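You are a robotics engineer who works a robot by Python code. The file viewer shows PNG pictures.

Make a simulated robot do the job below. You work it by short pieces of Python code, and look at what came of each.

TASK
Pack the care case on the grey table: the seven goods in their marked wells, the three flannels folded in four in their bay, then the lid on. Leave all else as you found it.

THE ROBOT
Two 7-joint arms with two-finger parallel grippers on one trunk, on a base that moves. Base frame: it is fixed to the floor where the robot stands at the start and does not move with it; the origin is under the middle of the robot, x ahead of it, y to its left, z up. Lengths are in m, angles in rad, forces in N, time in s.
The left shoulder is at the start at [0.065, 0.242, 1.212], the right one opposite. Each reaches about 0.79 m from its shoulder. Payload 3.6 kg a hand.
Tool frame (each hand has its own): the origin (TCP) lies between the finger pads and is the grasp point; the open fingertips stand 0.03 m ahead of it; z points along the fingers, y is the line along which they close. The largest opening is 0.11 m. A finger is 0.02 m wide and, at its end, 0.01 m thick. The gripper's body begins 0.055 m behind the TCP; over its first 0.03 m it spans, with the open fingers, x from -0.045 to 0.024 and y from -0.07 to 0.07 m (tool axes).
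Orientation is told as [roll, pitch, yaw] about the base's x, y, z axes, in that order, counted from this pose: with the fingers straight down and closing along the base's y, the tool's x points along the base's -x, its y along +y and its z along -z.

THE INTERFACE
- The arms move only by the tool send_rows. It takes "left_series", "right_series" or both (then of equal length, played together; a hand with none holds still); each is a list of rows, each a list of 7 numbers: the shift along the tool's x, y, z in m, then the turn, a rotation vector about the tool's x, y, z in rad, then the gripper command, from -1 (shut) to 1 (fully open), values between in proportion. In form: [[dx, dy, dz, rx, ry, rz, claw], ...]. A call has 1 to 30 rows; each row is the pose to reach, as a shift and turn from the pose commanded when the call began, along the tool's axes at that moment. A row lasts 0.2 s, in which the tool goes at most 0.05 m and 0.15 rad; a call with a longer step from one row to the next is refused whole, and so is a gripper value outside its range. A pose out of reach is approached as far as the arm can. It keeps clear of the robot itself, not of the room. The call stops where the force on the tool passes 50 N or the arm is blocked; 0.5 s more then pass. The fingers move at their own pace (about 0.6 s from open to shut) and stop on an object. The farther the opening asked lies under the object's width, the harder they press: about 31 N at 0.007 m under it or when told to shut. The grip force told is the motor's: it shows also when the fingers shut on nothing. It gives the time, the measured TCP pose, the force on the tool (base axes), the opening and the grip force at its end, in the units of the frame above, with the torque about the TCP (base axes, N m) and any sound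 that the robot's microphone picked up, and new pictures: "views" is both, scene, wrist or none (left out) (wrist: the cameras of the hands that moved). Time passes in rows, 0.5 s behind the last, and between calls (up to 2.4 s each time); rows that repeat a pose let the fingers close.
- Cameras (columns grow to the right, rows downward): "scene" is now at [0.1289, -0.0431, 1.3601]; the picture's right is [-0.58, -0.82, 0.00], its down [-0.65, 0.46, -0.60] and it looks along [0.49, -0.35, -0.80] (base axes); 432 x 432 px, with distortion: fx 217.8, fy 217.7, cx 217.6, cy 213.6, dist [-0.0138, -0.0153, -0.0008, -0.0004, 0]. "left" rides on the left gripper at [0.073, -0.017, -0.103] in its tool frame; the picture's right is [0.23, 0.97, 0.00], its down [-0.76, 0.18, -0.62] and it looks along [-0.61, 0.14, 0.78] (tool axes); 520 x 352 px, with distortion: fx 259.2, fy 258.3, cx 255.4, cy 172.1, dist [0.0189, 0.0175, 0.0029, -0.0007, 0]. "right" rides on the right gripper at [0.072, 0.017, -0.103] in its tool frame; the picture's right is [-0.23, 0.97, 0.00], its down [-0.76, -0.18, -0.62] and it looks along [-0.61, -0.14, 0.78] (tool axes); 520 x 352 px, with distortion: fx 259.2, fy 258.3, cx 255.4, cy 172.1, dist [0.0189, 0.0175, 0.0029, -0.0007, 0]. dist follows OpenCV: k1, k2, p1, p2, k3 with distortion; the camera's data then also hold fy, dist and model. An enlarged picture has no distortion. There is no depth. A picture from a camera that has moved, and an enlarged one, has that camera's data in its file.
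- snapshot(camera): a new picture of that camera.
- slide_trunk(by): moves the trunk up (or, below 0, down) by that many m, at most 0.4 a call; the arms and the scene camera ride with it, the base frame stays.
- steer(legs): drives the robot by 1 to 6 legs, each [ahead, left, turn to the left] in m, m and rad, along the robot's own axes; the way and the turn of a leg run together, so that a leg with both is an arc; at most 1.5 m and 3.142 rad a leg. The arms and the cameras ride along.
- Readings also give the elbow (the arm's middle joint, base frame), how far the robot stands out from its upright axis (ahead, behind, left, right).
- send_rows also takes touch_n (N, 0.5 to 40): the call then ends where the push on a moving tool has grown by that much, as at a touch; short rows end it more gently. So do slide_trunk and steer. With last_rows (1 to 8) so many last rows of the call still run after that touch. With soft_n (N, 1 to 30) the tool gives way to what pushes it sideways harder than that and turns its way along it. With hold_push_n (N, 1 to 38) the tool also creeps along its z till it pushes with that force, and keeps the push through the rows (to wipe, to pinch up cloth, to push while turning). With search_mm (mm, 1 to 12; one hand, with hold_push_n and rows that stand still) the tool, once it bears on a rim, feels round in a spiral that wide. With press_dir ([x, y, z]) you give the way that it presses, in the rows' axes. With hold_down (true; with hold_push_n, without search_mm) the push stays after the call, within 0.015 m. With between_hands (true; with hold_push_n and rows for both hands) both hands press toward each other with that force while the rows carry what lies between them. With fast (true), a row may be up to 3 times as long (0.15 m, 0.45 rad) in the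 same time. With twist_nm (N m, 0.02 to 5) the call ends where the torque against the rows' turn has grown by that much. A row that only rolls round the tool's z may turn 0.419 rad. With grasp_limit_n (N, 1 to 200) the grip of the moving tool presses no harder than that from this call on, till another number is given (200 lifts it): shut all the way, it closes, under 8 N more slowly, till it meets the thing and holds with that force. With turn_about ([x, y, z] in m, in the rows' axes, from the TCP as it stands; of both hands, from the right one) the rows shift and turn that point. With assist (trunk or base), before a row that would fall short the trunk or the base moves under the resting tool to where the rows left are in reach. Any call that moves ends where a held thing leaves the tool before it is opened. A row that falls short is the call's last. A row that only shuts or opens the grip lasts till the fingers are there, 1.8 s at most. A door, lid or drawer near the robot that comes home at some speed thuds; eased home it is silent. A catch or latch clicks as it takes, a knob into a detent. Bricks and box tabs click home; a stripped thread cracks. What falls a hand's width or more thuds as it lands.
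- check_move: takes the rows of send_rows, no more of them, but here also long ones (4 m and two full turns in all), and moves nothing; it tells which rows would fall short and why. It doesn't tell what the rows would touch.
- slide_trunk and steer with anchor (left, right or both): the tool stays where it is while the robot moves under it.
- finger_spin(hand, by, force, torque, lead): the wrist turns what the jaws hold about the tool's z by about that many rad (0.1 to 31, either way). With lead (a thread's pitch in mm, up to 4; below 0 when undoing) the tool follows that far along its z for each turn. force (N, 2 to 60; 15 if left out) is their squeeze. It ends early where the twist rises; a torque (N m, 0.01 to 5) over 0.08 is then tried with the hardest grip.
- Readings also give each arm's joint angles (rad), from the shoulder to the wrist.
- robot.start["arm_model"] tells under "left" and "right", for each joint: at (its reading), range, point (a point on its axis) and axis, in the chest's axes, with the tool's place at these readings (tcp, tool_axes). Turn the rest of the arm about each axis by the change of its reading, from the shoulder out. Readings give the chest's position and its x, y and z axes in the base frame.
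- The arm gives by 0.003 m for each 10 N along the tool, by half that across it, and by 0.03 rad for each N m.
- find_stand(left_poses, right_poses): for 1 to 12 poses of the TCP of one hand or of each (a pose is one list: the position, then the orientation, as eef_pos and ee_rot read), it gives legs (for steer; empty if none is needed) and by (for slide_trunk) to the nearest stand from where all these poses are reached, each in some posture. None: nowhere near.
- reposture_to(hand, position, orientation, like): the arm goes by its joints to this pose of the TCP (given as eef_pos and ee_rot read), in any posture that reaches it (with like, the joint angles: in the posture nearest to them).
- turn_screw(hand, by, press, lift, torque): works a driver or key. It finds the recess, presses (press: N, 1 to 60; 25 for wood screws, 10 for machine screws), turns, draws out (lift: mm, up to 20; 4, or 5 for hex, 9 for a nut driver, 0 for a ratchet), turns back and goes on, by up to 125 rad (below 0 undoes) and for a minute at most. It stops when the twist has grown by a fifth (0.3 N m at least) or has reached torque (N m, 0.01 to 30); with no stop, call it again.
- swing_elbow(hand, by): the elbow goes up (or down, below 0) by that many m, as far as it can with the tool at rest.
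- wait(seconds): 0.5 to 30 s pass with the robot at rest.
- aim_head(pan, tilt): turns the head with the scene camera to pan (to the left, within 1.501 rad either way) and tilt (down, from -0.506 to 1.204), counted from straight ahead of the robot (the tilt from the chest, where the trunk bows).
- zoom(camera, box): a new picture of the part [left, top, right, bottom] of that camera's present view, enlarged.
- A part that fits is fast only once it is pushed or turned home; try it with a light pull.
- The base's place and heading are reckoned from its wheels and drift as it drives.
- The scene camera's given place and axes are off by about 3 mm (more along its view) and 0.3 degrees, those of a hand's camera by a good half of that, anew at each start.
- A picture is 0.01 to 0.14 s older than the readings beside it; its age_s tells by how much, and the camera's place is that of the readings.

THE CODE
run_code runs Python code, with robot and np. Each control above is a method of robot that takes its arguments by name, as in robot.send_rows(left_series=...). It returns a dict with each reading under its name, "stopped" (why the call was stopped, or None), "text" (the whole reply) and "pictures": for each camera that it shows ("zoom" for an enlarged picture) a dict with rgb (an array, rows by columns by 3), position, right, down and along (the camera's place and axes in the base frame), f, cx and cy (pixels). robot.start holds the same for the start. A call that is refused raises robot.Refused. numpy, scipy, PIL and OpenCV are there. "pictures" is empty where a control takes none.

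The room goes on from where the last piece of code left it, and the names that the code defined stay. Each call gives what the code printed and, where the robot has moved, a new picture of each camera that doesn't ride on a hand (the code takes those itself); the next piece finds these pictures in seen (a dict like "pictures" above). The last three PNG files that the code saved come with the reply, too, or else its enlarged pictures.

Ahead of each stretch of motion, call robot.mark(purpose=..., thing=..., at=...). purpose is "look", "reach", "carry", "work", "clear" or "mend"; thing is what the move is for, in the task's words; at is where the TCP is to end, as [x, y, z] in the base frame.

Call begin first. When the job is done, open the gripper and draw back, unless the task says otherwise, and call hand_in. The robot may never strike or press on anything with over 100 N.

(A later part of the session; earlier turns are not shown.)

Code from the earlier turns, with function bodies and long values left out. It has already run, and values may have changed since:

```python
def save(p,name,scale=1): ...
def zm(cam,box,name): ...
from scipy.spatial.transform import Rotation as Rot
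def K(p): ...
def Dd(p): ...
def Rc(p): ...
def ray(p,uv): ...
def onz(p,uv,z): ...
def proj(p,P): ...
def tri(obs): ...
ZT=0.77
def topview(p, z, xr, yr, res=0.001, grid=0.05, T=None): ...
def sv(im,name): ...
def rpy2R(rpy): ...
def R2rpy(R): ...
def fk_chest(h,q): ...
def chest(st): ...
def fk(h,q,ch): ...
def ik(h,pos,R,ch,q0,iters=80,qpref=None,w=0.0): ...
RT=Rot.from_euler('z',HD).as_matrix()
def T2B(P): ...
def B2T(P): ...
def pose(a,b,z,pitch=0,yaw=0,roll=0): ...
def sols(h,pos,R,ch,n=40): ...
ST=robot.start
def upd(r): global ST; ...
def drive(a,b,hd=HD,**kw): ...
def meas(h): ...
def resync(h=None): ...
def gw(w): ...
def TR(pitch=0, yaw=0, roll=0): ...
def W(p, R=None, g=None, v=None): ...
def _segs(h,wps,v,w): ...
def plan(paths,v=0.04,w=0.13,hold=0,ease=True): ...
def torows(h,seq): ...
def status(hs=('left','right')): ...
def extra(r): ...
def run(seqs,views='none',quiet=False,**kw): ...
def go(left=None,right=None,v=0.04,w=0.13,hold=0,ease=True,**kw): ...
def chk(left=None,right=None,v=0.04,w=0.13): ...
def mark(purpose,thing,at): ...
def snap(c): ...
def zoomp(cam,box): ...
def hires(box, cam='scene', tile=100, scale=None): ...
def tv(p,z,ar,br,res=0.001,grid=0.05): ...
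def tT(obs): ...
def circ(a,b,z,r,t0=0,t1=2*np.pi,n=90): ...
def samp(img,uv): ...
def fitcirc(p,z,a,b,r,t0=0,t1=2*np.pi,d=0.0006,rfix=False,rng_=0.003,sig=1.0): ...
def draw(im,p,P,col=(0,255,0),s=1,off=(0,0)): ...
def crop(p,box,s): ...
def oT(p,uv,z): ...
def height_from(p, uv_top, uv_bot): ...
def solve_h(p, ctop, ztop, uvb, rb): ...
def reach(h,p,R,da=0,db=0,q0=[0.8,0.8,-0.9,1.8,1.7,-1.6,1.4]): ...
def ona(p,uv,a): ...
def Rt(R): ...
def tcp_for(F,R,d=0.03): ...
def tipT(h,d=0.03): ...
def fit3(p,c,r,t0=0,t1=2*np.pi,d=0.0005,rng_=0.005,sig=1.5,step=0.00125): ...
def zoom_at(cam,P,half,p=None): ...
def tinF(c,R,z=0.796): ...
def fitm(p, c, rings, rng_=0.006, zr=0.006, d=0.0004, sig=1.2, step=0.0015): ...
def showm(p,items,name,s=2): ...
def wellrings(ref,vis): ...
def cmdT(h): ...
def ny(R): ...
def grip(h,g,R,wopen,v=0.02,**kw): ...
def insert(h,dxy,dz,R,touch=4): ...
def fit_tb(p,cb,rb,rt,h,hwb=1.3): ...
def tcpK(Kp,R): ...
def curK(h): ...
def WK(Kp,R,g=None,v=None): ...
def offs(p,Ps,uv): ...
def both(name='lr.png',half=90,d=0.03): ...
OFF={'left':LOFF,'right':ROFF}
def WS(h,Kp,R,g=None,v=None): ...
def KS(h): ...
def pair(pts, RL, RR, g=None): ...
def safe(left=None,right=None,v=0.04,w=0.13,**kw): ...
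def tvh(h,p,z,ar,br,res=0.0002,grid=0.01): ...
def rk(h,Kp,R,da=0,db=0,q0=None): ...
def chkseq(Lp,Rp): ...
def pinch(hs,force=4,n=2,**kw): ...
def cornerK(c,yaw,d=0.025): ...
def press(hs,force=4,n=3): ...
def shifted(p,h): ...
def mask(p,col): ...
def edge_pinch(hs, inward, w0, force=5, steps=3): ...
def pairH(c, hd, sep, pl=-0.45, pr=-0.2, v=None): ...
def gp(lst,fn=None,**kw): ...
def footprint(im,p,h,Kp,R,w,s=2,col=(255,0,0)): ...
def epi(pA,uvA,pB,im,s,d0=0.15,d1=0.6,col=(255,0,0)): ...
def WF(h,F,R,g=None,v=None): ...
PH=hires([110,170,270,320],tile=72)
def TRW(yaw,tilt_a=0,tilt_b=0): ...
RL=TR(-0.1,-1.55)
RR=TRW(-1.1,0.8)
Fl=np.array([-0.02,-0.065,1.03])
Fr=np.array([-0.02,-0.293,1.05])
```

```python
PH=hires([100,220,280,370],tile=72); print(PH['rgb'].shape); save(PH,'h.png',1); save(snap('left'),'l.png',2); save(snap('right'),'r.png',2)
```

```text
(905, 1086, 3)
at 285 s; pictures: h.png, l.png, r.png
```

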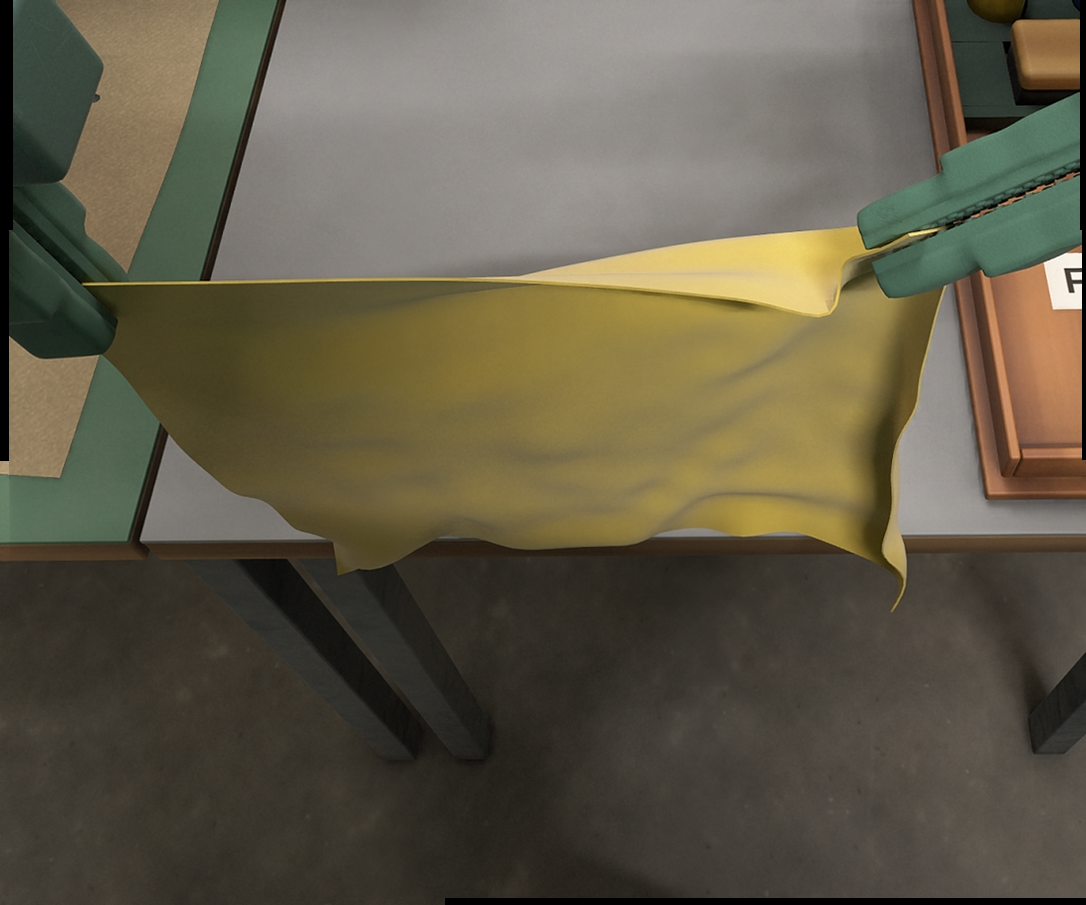

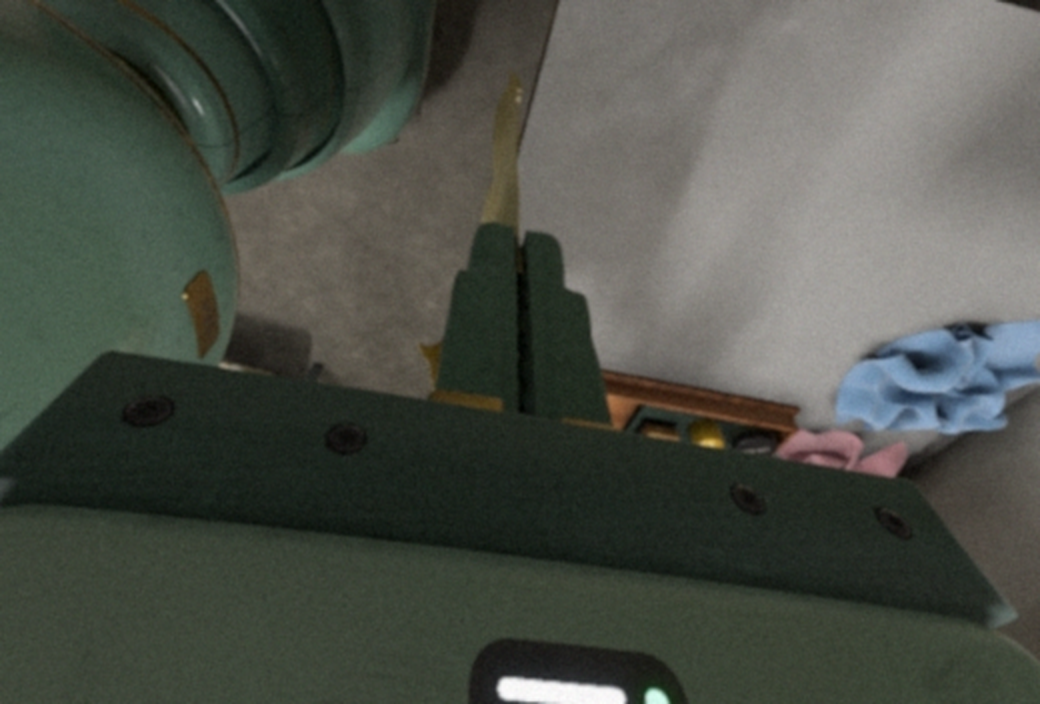

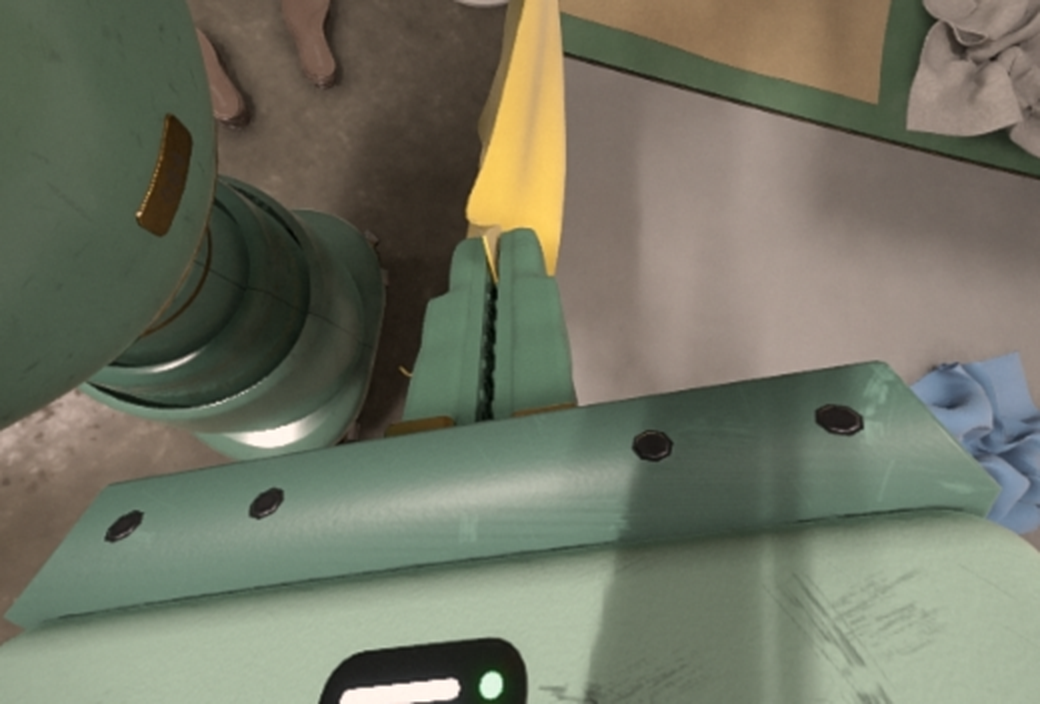

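```python
PL=shifted(snap('left'),'left'); PR=shifted(snap('right'),'right')
print('BL',tT([(PH,(338,573)),(PL,(517/2,75/2))]))
print('BR',tT([(PH,(893,610)),(PL,(420/2,345/2))]), tT([(PH,(893,610)),(PR,(400/2,368/2))]))
print('top',ona(PH,(84,284),-0.02),ona(PH,(935,231),-0.025))
print(tipT('left')-OFF['left'],tipT('right')-OFF['right'])
print(ST['right_ft_torque'],ST['left_ft_torque'])
```

```text
BL (array([-0.0183, -0.0901,  0.7874]), [0.0026, 0.0026])
BR (array([-0.045 , -0.3174,  0.8259]), [0.0, 0.0]) (array([-0.0546, -0.3151,  0.8581]), [0.0023, 0.0023])
top [-0.02   -0.0762  1.0445] [-0.025  -0.3022  1.0823]
[-0.0211 -0.0677  1.0287] [-0.0207 -0.2931  1.0499]
[0.64, -0.7, -0.83] [-0.12, 0.04, 0.01]
at 285 s; pictures: none, as the robot has not moved
```

```python
def yp(pts,RL,RR,bl=-0.066,br=-0.293,dz=-0.018,da=0.0):
    return dict(left=[WF('left',[p[0],bl,ZT+p[1]],RL,-1.0,p[2] if len(p)>2 else None) for p in pts],right=[WF('right',[p[0]+da,br,ZT+p[1]+dz],RR,-1.0,p[2] if len(p)>2 else None) for p in pts])
mark('work','yellow flannel: lay the lower half',tcp_for(np.array([0.18,-0.293,ZT+0.1])+OFF['right'],RR))
r=safe(**yp([(-0.022,0.20),(-0.01,0.17),(0.05,0.15),(0.12,0.13),(0.18,0.12)],RL,RR),v=0.025)
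PH=hires([140,160,345,330]); save(PH,'h.png',1); save(snap('left'),'l.png',2)
```

```text
CHECK 15 rows: every row is in reach
L T [ 0.1722 -0.0817  0.927 ] rpy [-0.005 -0.103 -1.55 ] F [ 0.5 -3.3 -1.2] w 0.0019 gf 30.7 q [ 1.2   0.61 -1.16  1.64  1.89 -1.97  0.03] elb [-0.02  0.15  1.09]
R T [ 0.1772 -0.3136  0.9041] rpy [ 0.442  0.706 -0.934] F [-9.4  4.  -3. ] w 0.0019 gf 31.2 q [ 1.46  0.62 -1.78  1.5   2.38 -0.78  1.74] elb [-0.01 -0.65  1.14]
  >> left joints allow a turn about the tool's z of: [3.142, -3.142]
  >> right joints allow a turn about the tool's z of: [1.571, -5.061]
at 289 s; pictures: scene, h.png, l.png
```

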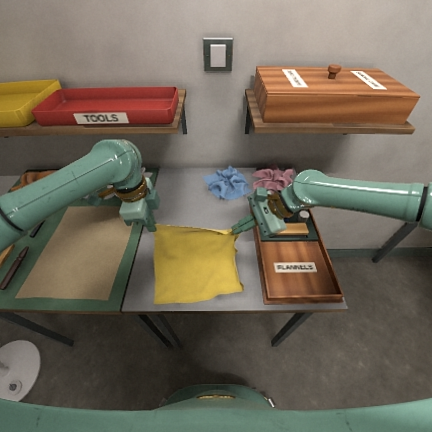

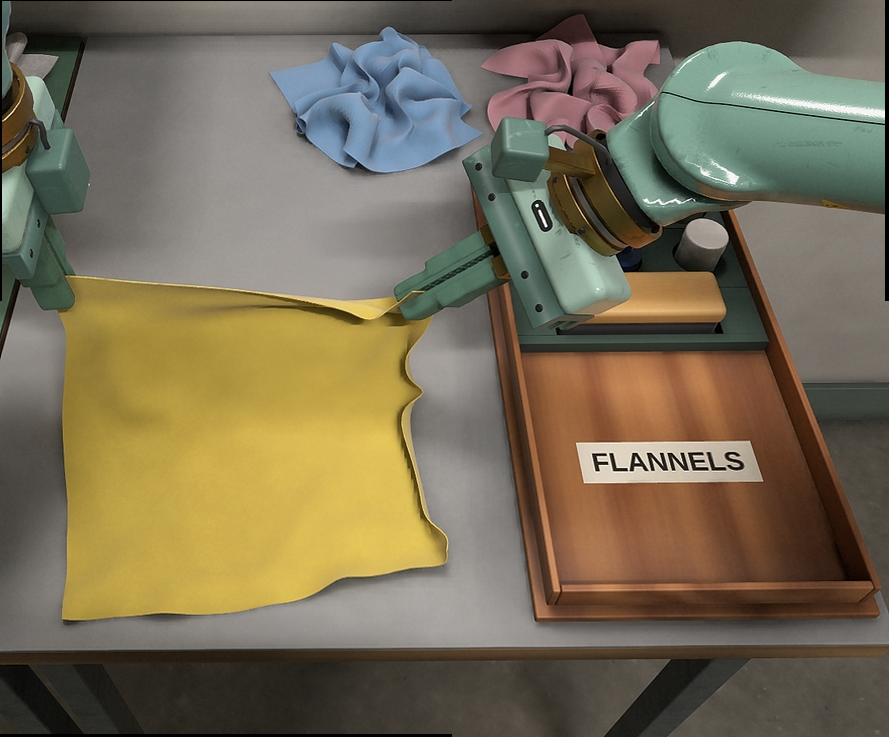

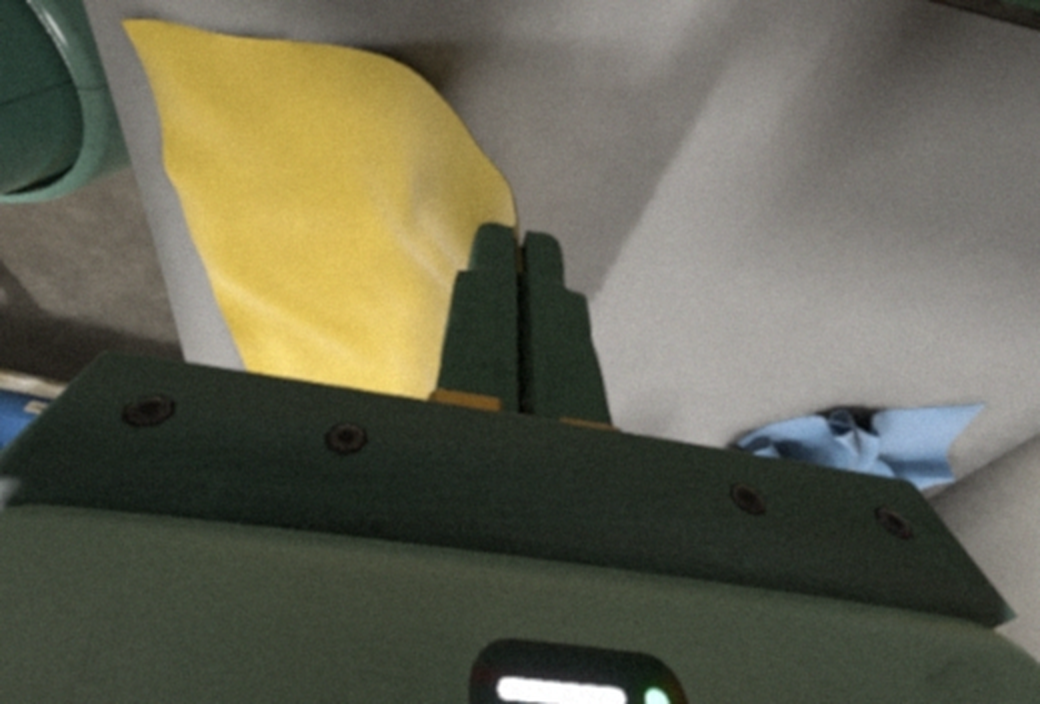

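```python
save(zoomp('scene',[205,220,280,305]),'z.png',1); 
im=tv(PH,ZT+0.002,(-0.02,0.30),(-0.40,0.0),res=0.0005); sv(im,'t.png'); save(snap('right'),'r.png',2)
```

```text
at 289 s; pictures: z.png, t.png, r.png
```

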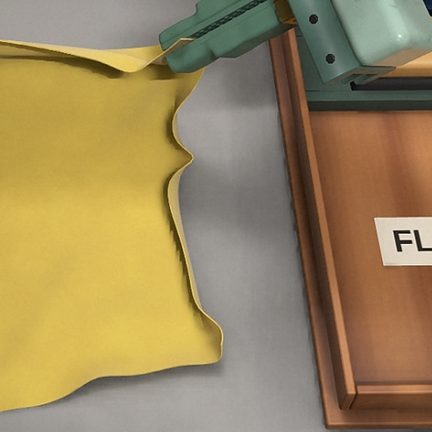

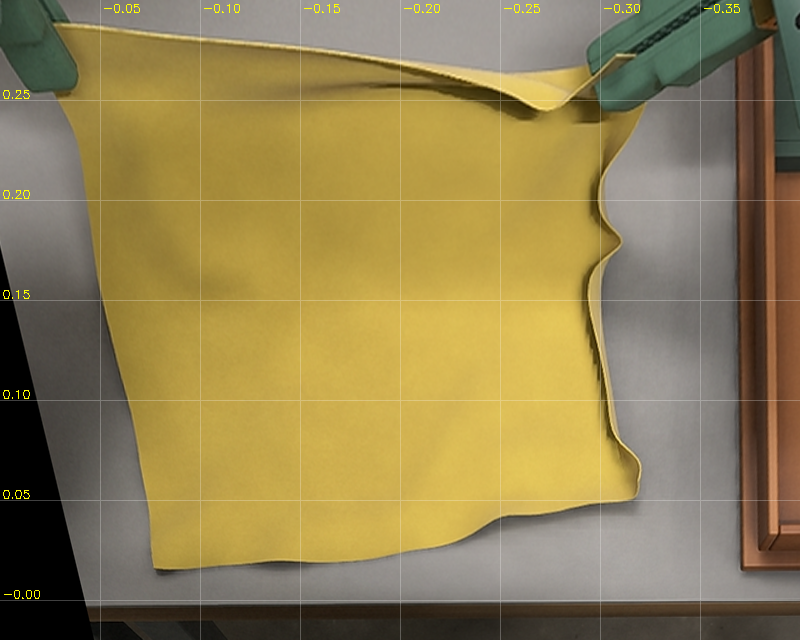

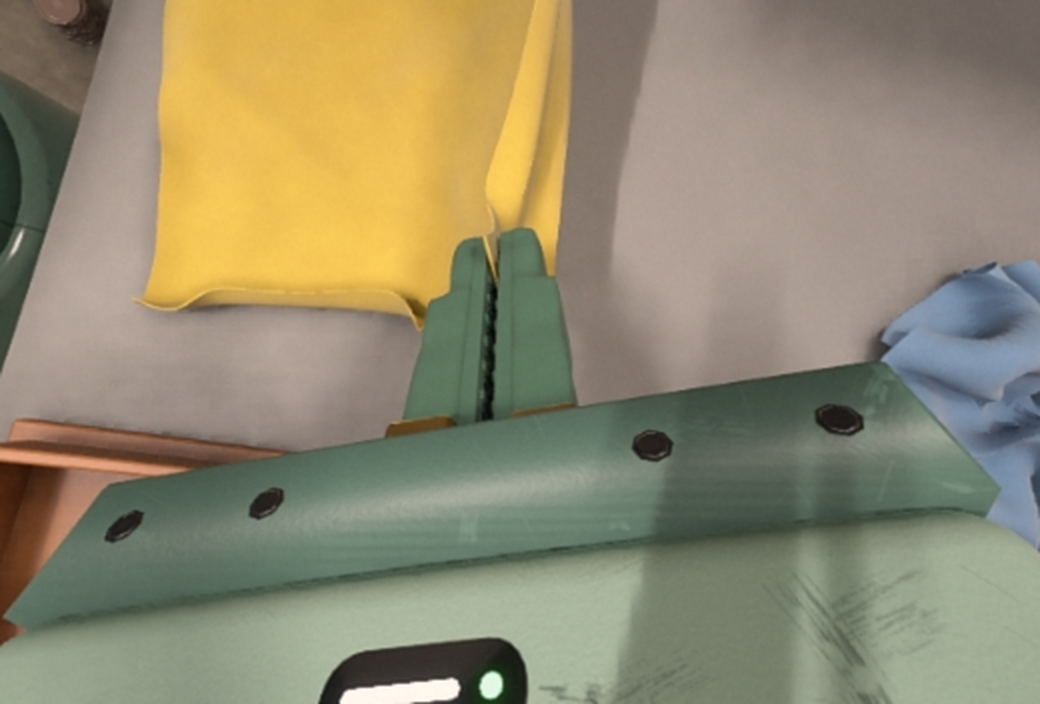

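```python
RL2=TR(-0.15,-1.55); RR1=TRW(-1.5,0.65); RR2=TRW(-2.0,0.45)
Lp=[WF('left',[0.23,-0.066,ZT+0.075],RL2,-1.0),WF('left',[0.262,-0.064,ZT+0.03],RL2,-1.0),WF('left',[0.282,-0.062,ZT+0.009],RL2,-1.0,0.012)]
Rp=[WF('right',[0.228,-0.287,ZT+0.062],RR1,-1.0),WF('right',[0.26,-0.283,ZT+0.026],TRW(-1.85,0.5),-1.0),WF('right',[0.275,-0.281,ZT+0.011],RR2,-1.0,0.012)]
mark('work','yellow flannel: lay it flat',tcp_for(np.array([0.275,-0.281,ZT+0.011])+OFF['right'],RR2))
r=safe(left=Lp,right=Rp,v=0.025,w=0.13)
PH=hires([140,160,345,330]); save(PH,'h.png',1); save(snap('right'),'r.png',2)
```

```text
CHECK 10 rows: every row is in reach
L T [ 0.2738 -0.0758  0.8184] rpy [-0.003 -0.148 -1.549] F [-0.5 -0.9  3.5] w 0.0019 gf 31.4 q [ 1.16  0.25 -1.06  0.76  1.59 -1.63 -0.66] elb [0.01 0.05 1.06]
R T [ 0.2722 -0.2928  0.8209] rpy [-0.204  0.412 -2.039] F [-12.1   2.2  -2.1] w 0.0019 gf 30.7 q [ 1.4   0.06 -1.92  0.56  2.52 -1.12  2.56] elb [ 0.03 -0.48  1.11]
  >> left joints allow a turn about the tool's z of: [2.269, -3.665]
  >> right joints allow a turn about the tool's z of: [0.524, -5.585]
at 292 s; pictures: scene, h.png, r.png
```

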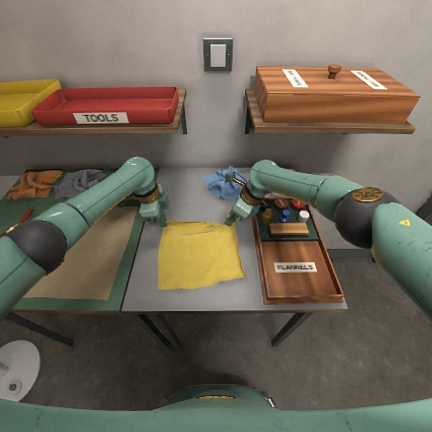

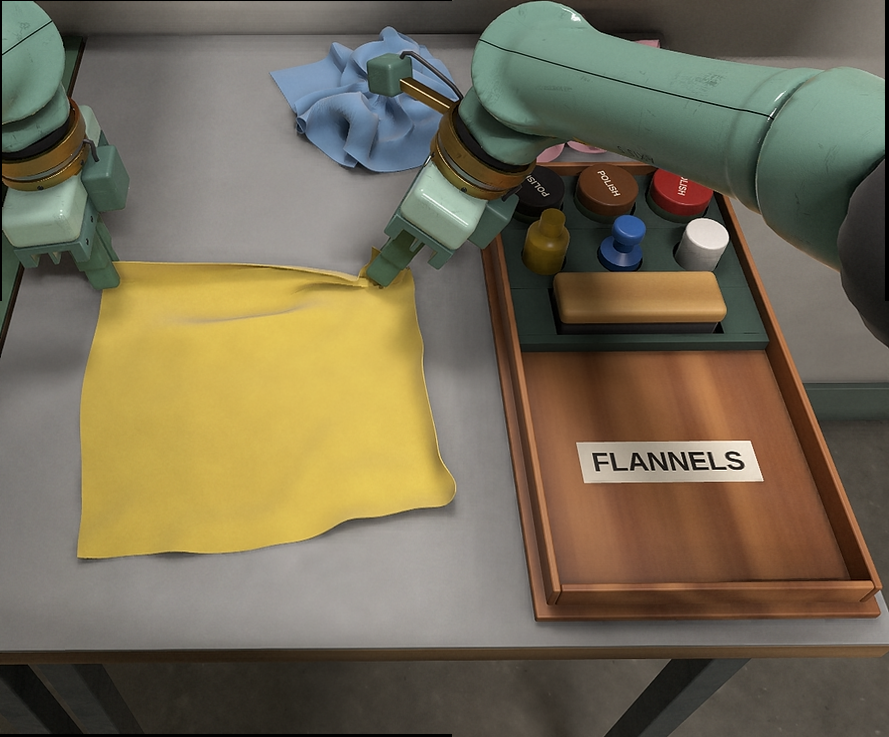

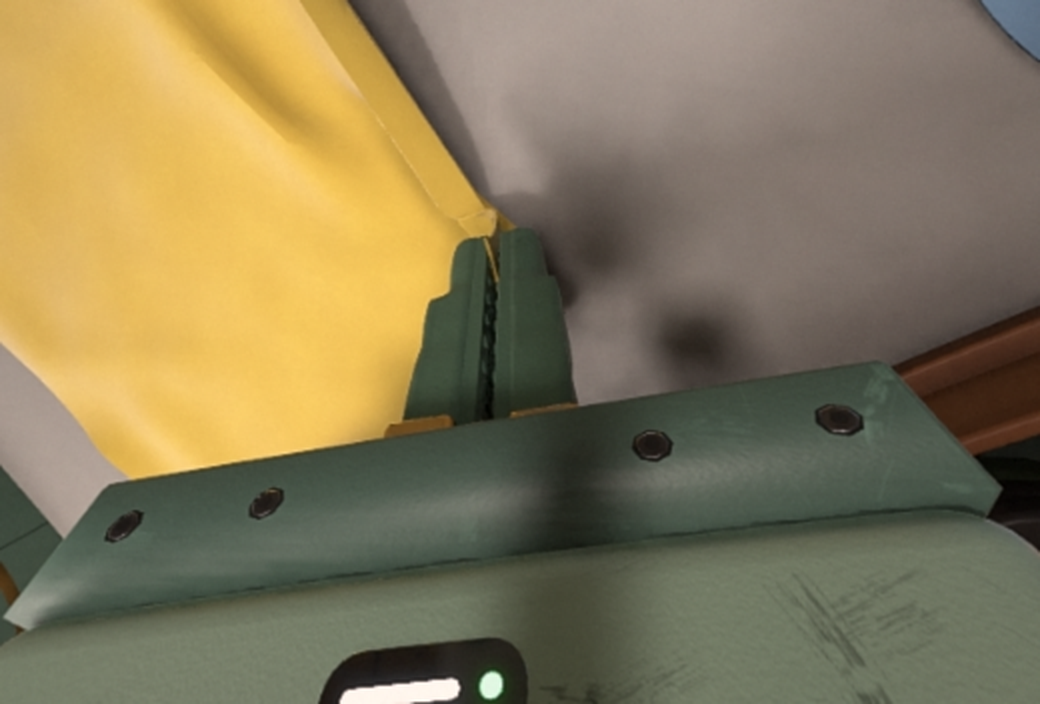

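```python
Fl=tipT('left')-OFF['left']; Fr=tipT('right')-OFF['right']
RLs=TR(-0.3,-1.5); RRs=TR(-0.3,1.6)
mark('clear','yellow flannel',tcp_for(np.array([0.19,-0.34,ZT+0.09])+OFF['right'],RRs))
Lp=[WF('left',Fl+[0,0,0.003],RL2,gw(0.03),0.002),WF('left',Fl+[0,0.004,0.045],RL2,gw(0.035)),WF('left',[0.24,-0.055,ZT+0.08],TR(-0.2,-1.5),gw(0.035)),WF('left',[0.2,-0.055,ZT+0.08],TR(-0.25,-1.5),gw(0.035)),WF('left',[0.18,-0.06,ZT+0.07],RLs,gw(0.035))]
Rp=[WF('right',Fr+[0,0,0.003],RR2,gw(0.03),0.002),WF('right',Fr+[0,-0.012,0.055],RR2,gw(0.035)),WF('right',[0.245,-0.31,ZT+0.10],TRW(-0.8,0.35),gw(0.035)),WF('right',[0.215,-0.32,ZT+0.10],TRW(0.4,0.3),gw(0.035)),WF('right',[0.2,-0.33,ZT+0.08],RRs,gw(0.035))]
r=safe(left=Lp,right=Rp,v=0.03,w=0.14)
PH=hires([140,160,345,330]); save(PH,'h.png',1); im=tv(PH,ZT+0.002,(-0.0,0.34),(-0.40,0.0),res=0.0005); sv(im,'t.png')
```

```text
CHECK 31 rows: right hand would fall short: row 27, 28, 29, 30 (row 27: joint 3, 5, 7 at its end (1 is at the shoulder); short by 0.001 m and 2.461 rad; another posture of the arm reaches the last pose; with assist the robot looks for a place from which the rows are in reach)
Traceback (most recent call last):
  File "code134", line 6, in <module>
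    r=safe(left=Lp,right=Rp,v=0.03,w=0.14)
  File "code53", line 4, in safe
    if 'fall short' in r['text']: raise RuntimeError('not in reach')
                                  ^^^^^^^^^^^^^^^^^^^^^^^^^^^^^^^^^^
RuntimeError: not in reach
at 292 s; pictures: scene
```

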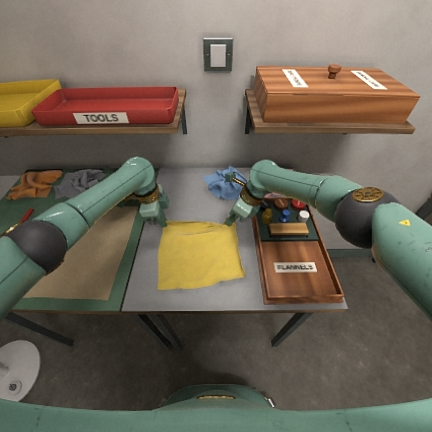

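```python
r=safe(left=Lp[:3],right=Rp[:3],v=0.03,w=0.14,quiet=True)
r=safe(left=Lp[3:],right=Rp[3:],v=0.03,w=0.14)
PH=hires([140,160,345,330]); save(PH,'h.png',1); im=tv(PH,ZT+0.002,(-0.0,0.34),(-0.40,0.0),res=0.0005); sv(im,'t.png')
```

```text
CHECK 14 rows: every row is in reach
  >> left joints allow a turn about the tool's z of: [2.618, -3.316]
  >> right joints allow a turn about the tool's z of: [1.571, -5.061]
CHECK 19 rows: every row is in reach
L T [ 0.1712 -0.0695  0.8778] rpy [ 0.002 -0.3   -1.494] F [ 0.4  0.5 -0.2] w 0.0339 gf 0.0 q [ 0.98  0.67 -1.01  1.61  1.75 -1.71 -0.21] elb [-0.06  0.17  1.05]
R T [ 0.1975 -0.3385  0.8914] rpy [-0.    -0.305  1.605] F [-1.3  2.3  2.1] w 0.0339 gf 0.1 q [ 1.38  0.48 -1.52  1.41  1.91 -1.41 -0.31] elb [ 0.01 -0.61  1.12]
  >> left joints allow a turn about the tool's z of: [2.793, -3.316]
  >> right joints allow a turn about the tool's z of: [3.84, -2.793]
at 299 s; pictures: scene, h.png, t.png
```

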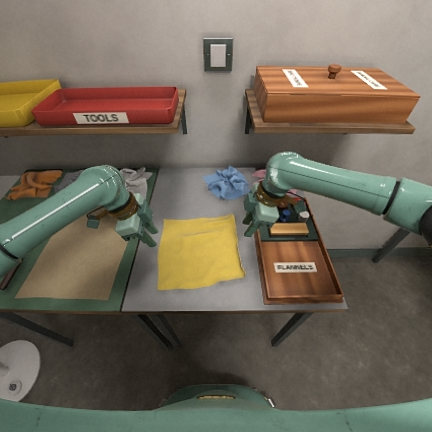

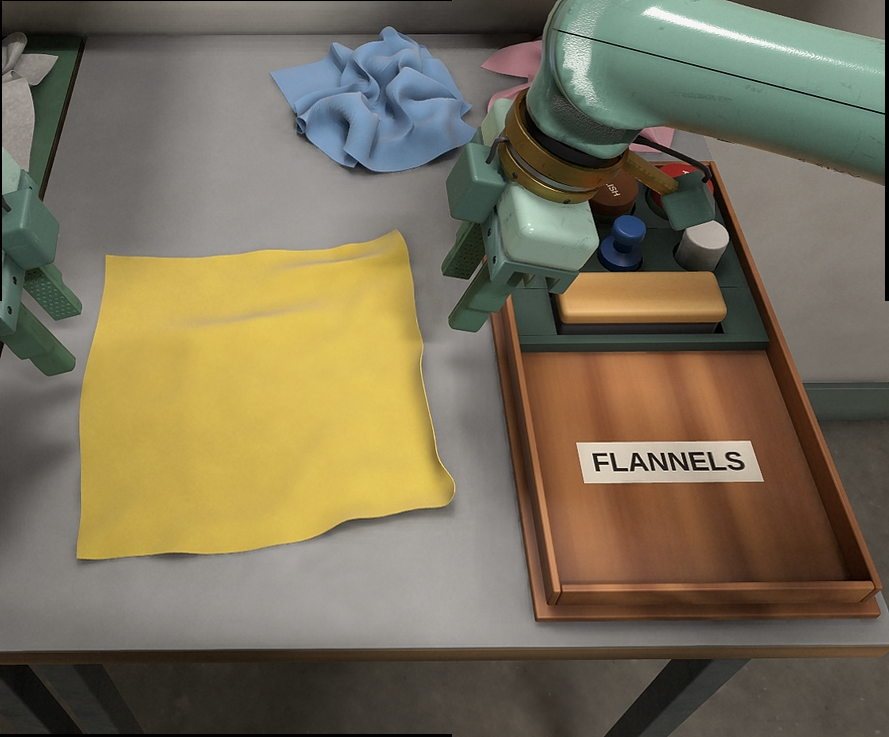

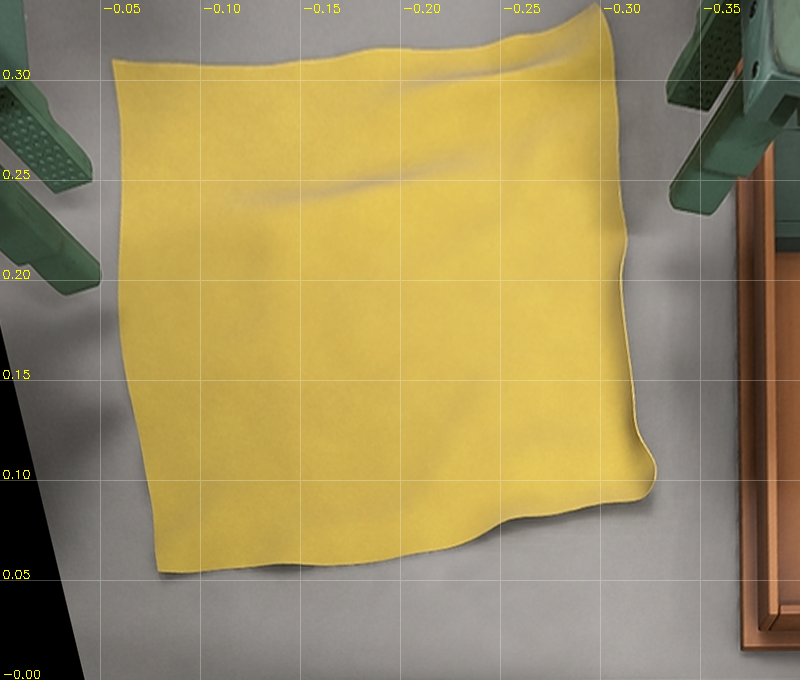

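```python
NL=np.array([0.054,-0.079]); FL=np.array([0.310,-0.056]); FR=np.array([0.331,-0.303]); NR=np.array([0.078,-0.331])
ml=(NL+FL)/2; mr=(NR+FR)/2; u=(mr-ml)/np.linalg.norm(mr-ml); hd=np.arctan2(u[1],u[0]); print(ml,mr,hd)
KL=np.array([ml[0]-0.005,-0.059-0.011,ZT+0.004]); KR=np.array([mr[0]-0.006,-0.311+0.011,ZT+0.004])
RLs=TR(-0.2,hd); RRs=TR(-0.2,hd+np.pi)
mark('reach','yellow flannel: middles of its side edges',tcpK(KR+OFF['right'],RRs))
r=safe(left=[WS('left',KL+[0,0,0.025],RLs,gw(0.03)),WS('left',KL,RLs,gw(0.03),0.012)],right=[WS('right',KR+[0,0.008,0.025],RRs,gw(0.03)),WS('right',KR,RRs,gw(0.03),0.012)],v=0.03)
both(half=70)
```

```text
[ 0.182  -0.0675] [ 0.2045 -0.317 ] -1.4808592439496637
CHECK 6 rows: every row is in reach
L T [ 0.1694 -0.0923  0.8143] rpy [-0.002 -0.199 -1.475] F [0.5 0.3 0.1] w 0.0298 gf 0.0 q [ 0.94  0.54 -1.09  1.48  1.57 -1.66 -0.2 ] elb [-0.05  0.13  1.03]
R T [ 0.1953 -0.2953  0.8183] rpy [-0.004 -0.204  1.664] F [-1.6  2.3  2.6] w 0.0298 gf 0.1 q [ 1.3   0.27 -1.61  1.18  1.78 -1.35 -0.37] elb [ 0.02 -0.54  1.09]
  >> left joints allow a turn about the tool's z of: [2.793, -3.142]
  >> right joints allow a turn about the tool's z of: [3.84, -2.618]
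at 301 s; pictures: scene, lr.png
```

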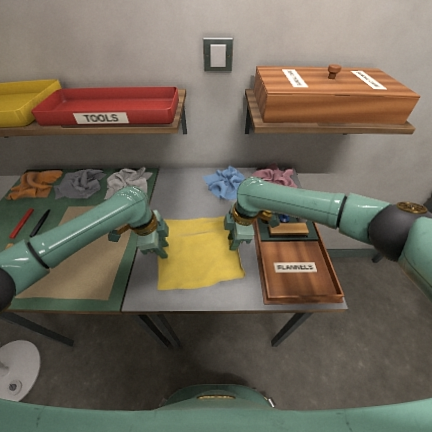

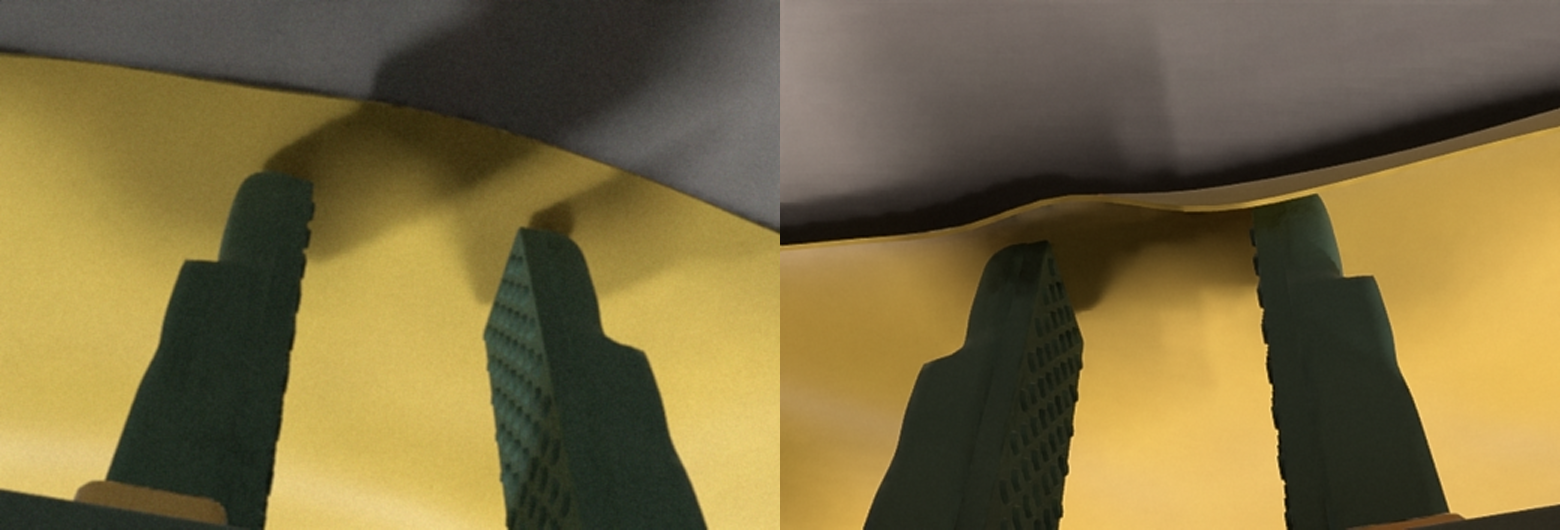

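```python
mark('work','yellow flannel: pinch the first fold',tcpK(KR+OFF['right'],RRs))
r=pinch(['left','right'],5,n=4)
both(half=70); PH=hires([140,190,290,310],tile=72); save(PH,'h.png',1)
```

```text
L T [ 0.1697 -0.0922  0.8125] rpy [ 0.004 -0.203 -1.476] F [0.5 1.3 6. ] w 0.0019 gf 10.0 q [ 0.93  0.54 -1.09  1.48  1.56 -1.65 -0.21] elb [-0.05  0.13  1.03]
R T [ 0.1958 -0.2958  0.8153] rpy [-0.003 -0.204  1.666] F [-1.6  2.3  3.4] w 0.0 gf 24.3 q [ 1.29  0.26 -1.6   1.17  1.78 -1.35 -0.38] elb [ 0.02 -0.54  1.09]
  >> left joints allow a turn about the tool's z of: [2.793, -3.142]
  >> right joints allow a turn about the tool's z of: [3.84, -2.618]
left K [ 0.1755 -0.0725  0.0006]
right K [ 0.1983 -0.2985  0.0009]
at 307 s; pictures: scene, lr.png, h.png
```

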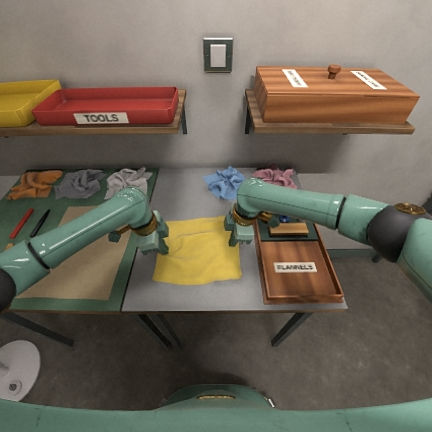

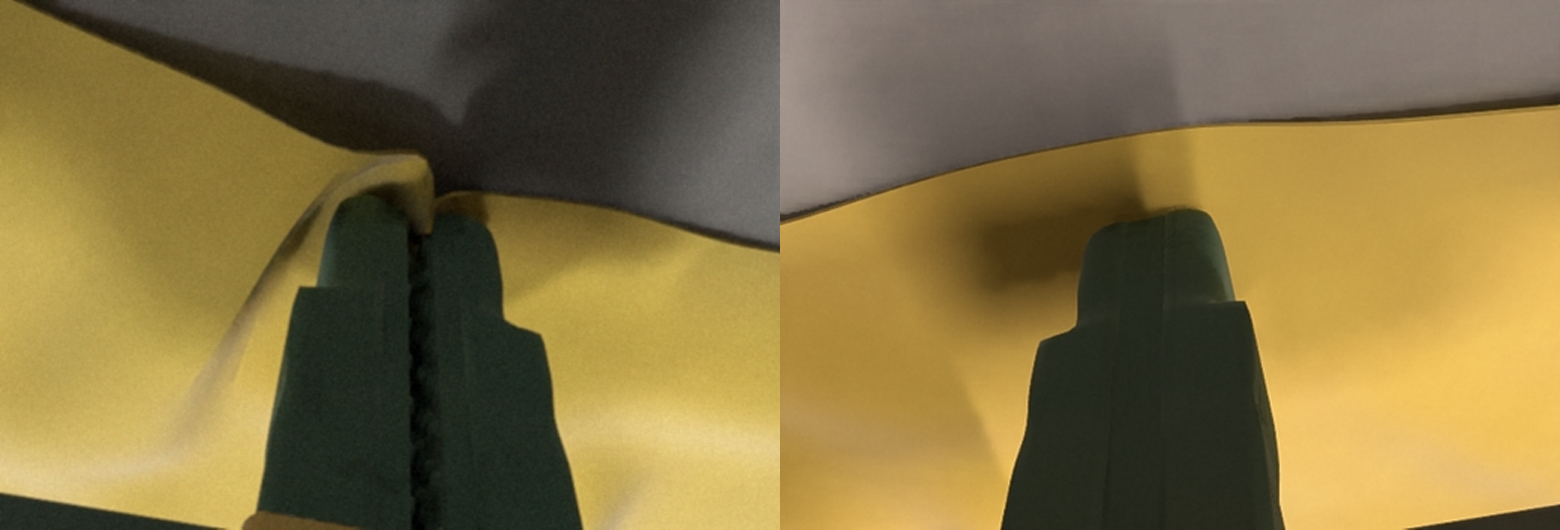

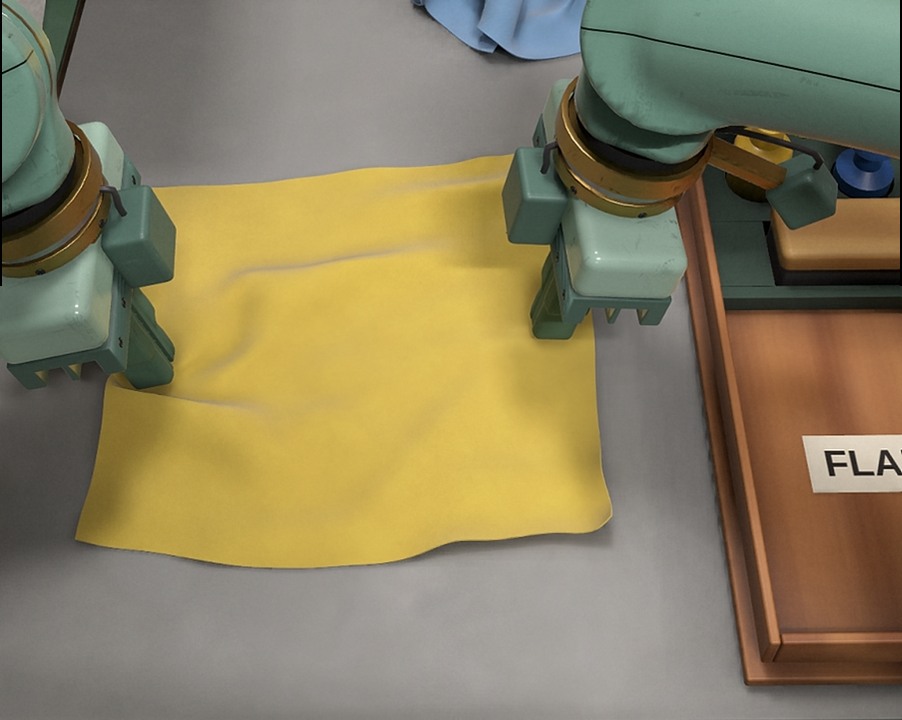

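```python
KR2=np.array([0.2,-0.301,ZT+0.002])
mark('mend','yellow flannel: pinch the right edge again',tcpK(KR2+OFF['right'],RRs))
r=go(right=[WS('right',KR2+[0,0,0.003],RRs,gw(0.015)),WS('right',KR2,RRs,gw(0.03))],v=0.002,ease=False,quiet=True)
r=pinch(['right'],8,n=4)
both(half=70); PH=hires([140,190,290,310],tile=72); save(PH,'h.png',1)
```

```text
>> right joints allow a turn about the tool's z of: [3.491, -2.618]
R T [ 0.1977 -0.2976  0.8149] rpy [ 0.    -0.201  1.656] F [-2.4  2.9  7.4] w 0.0016 gf 30.9 q [ 1.29  0.26 -1.6   1.15  1.78 -1.35 -0.38] elb [ 0.02 -0.54  1.09]
  >> right joints allow a turn about the tool's z of: [3.491, -2.618]
right K [ 0.2    -0.3004  0.0005]
at 310 s; pictures: scene, lr.png, h.png
```

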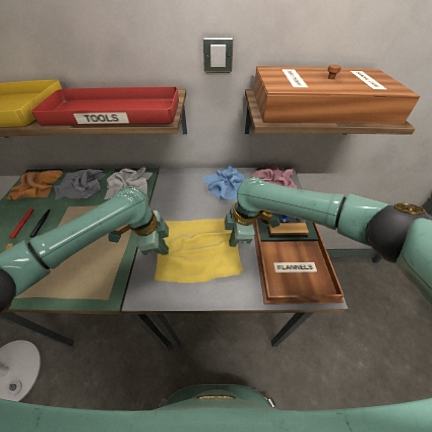

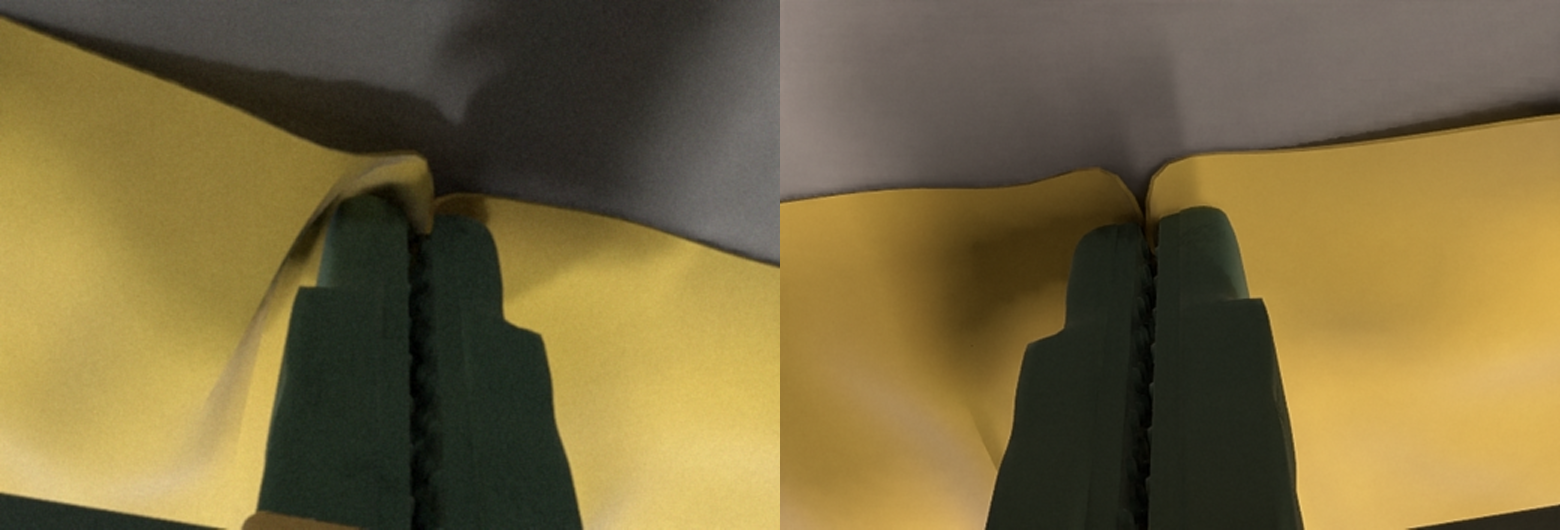

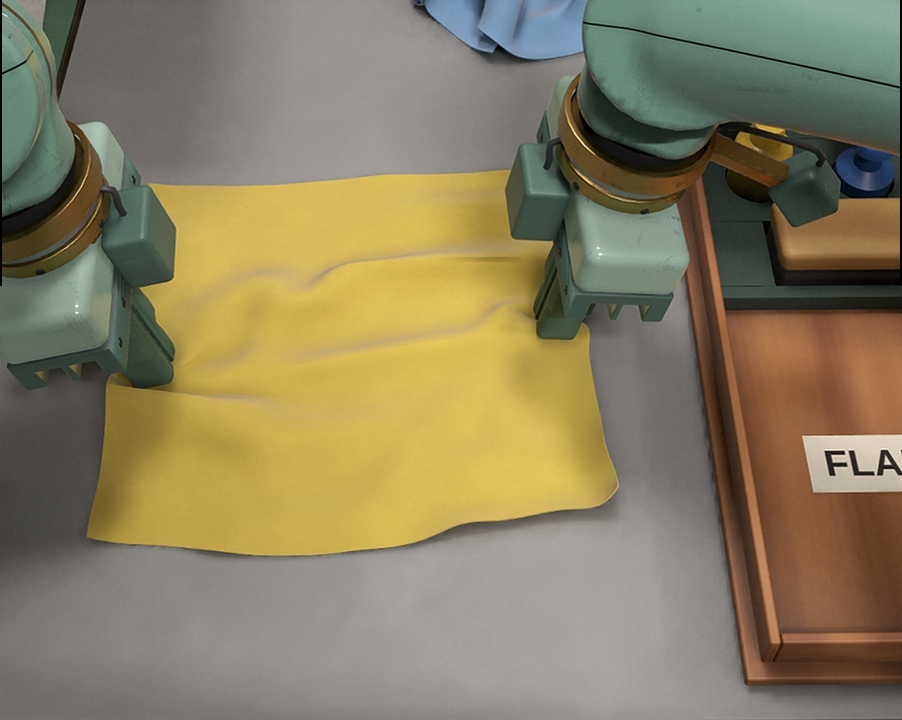

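```python
RLs=TR(-0.15,-np.pi/2); RRs=TR(-0.15,np.pi/2)
kl=KS('left'); kr=KS('right'); SEP=np.linalg.norm((kl-kr)[:2]); print(SEP)
mark('work','yellow flannel: first fold',tcpK(np.array([-0.015,-0.30,ZT+0.14])+OFF['right'],RRs))
Lp=[WS('left',kl+[0,0.001,0.04],TR(-0.18,-1.5),-1.0,0.025),WS('left',[0.15,-0.068,ZT+0.11],RLs,-1.0),WS('left',[0.08,-0.066,ZT+0.145],RLs,-1.0),WS('left',[-0.02,-0.066,ZT+0.145],RLs,-1.0)]
Rp=[WS('right',kr+[-0.005,0,0.04],TR(-0.18,1.62),-1.0,0.025),WS('right',[0.155,-0.068-SEP-0.001,ZT+0.11],RRs,-1.0),WS('right',[0.08,-0.066-SEP-0.001,ZT+0.145],RRs,-1.0),WS('right',[-0.02,-0.066-SEP-0.001,ZT+0.145],RRs,-1.0)]
r=safe(left=Lp,right=Rp,v=0.03)
```

```text
0.22923667971097353
CHECK 12 rows: every row is in reach
L T [-0.0257 -0.087   0.956 ] rpy [-0.005 -0.15  -1.569] F [ 0.5  0.6 -0.3] w 0.0019 gf 9.2 q [ 1.13  0.9  -1.24  2.46  1.91 -1.96  0.55] elb [-0.08  0.22  1.1 ]
R T [-0.0223 -0.2931  0.9568] rpy [ 0.004 -0.152  1.574] F [-1.6  2.7  2. ] w 0.0016 gf 30.8 q [ 1.62  0.47 -1.75  2.29  1.8  -1.56  0.72] elb [ 0.02 -0.61  1.18]
  >> left joints allow a turn about the tool's z of: [4.014, -2.443]
  >> right joints allow a turn about the tool's z of: [2.269, -3.84]
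at 313 s; pictures: scene
```

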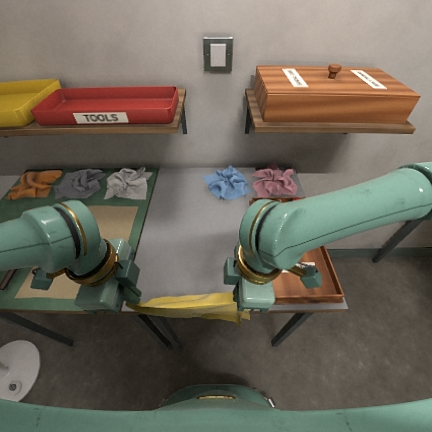

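```python
PH=hires([110,240,280,350],tile=72); print(PH['rgb'].shape); save(PH,'h.png',1); save(snap('left'),'l.png',2); save(snap('right'),'r.png',2)
```

```text
(662, 1020, 3)
at 314 s; pictures: h.png, l.png, r.png
```

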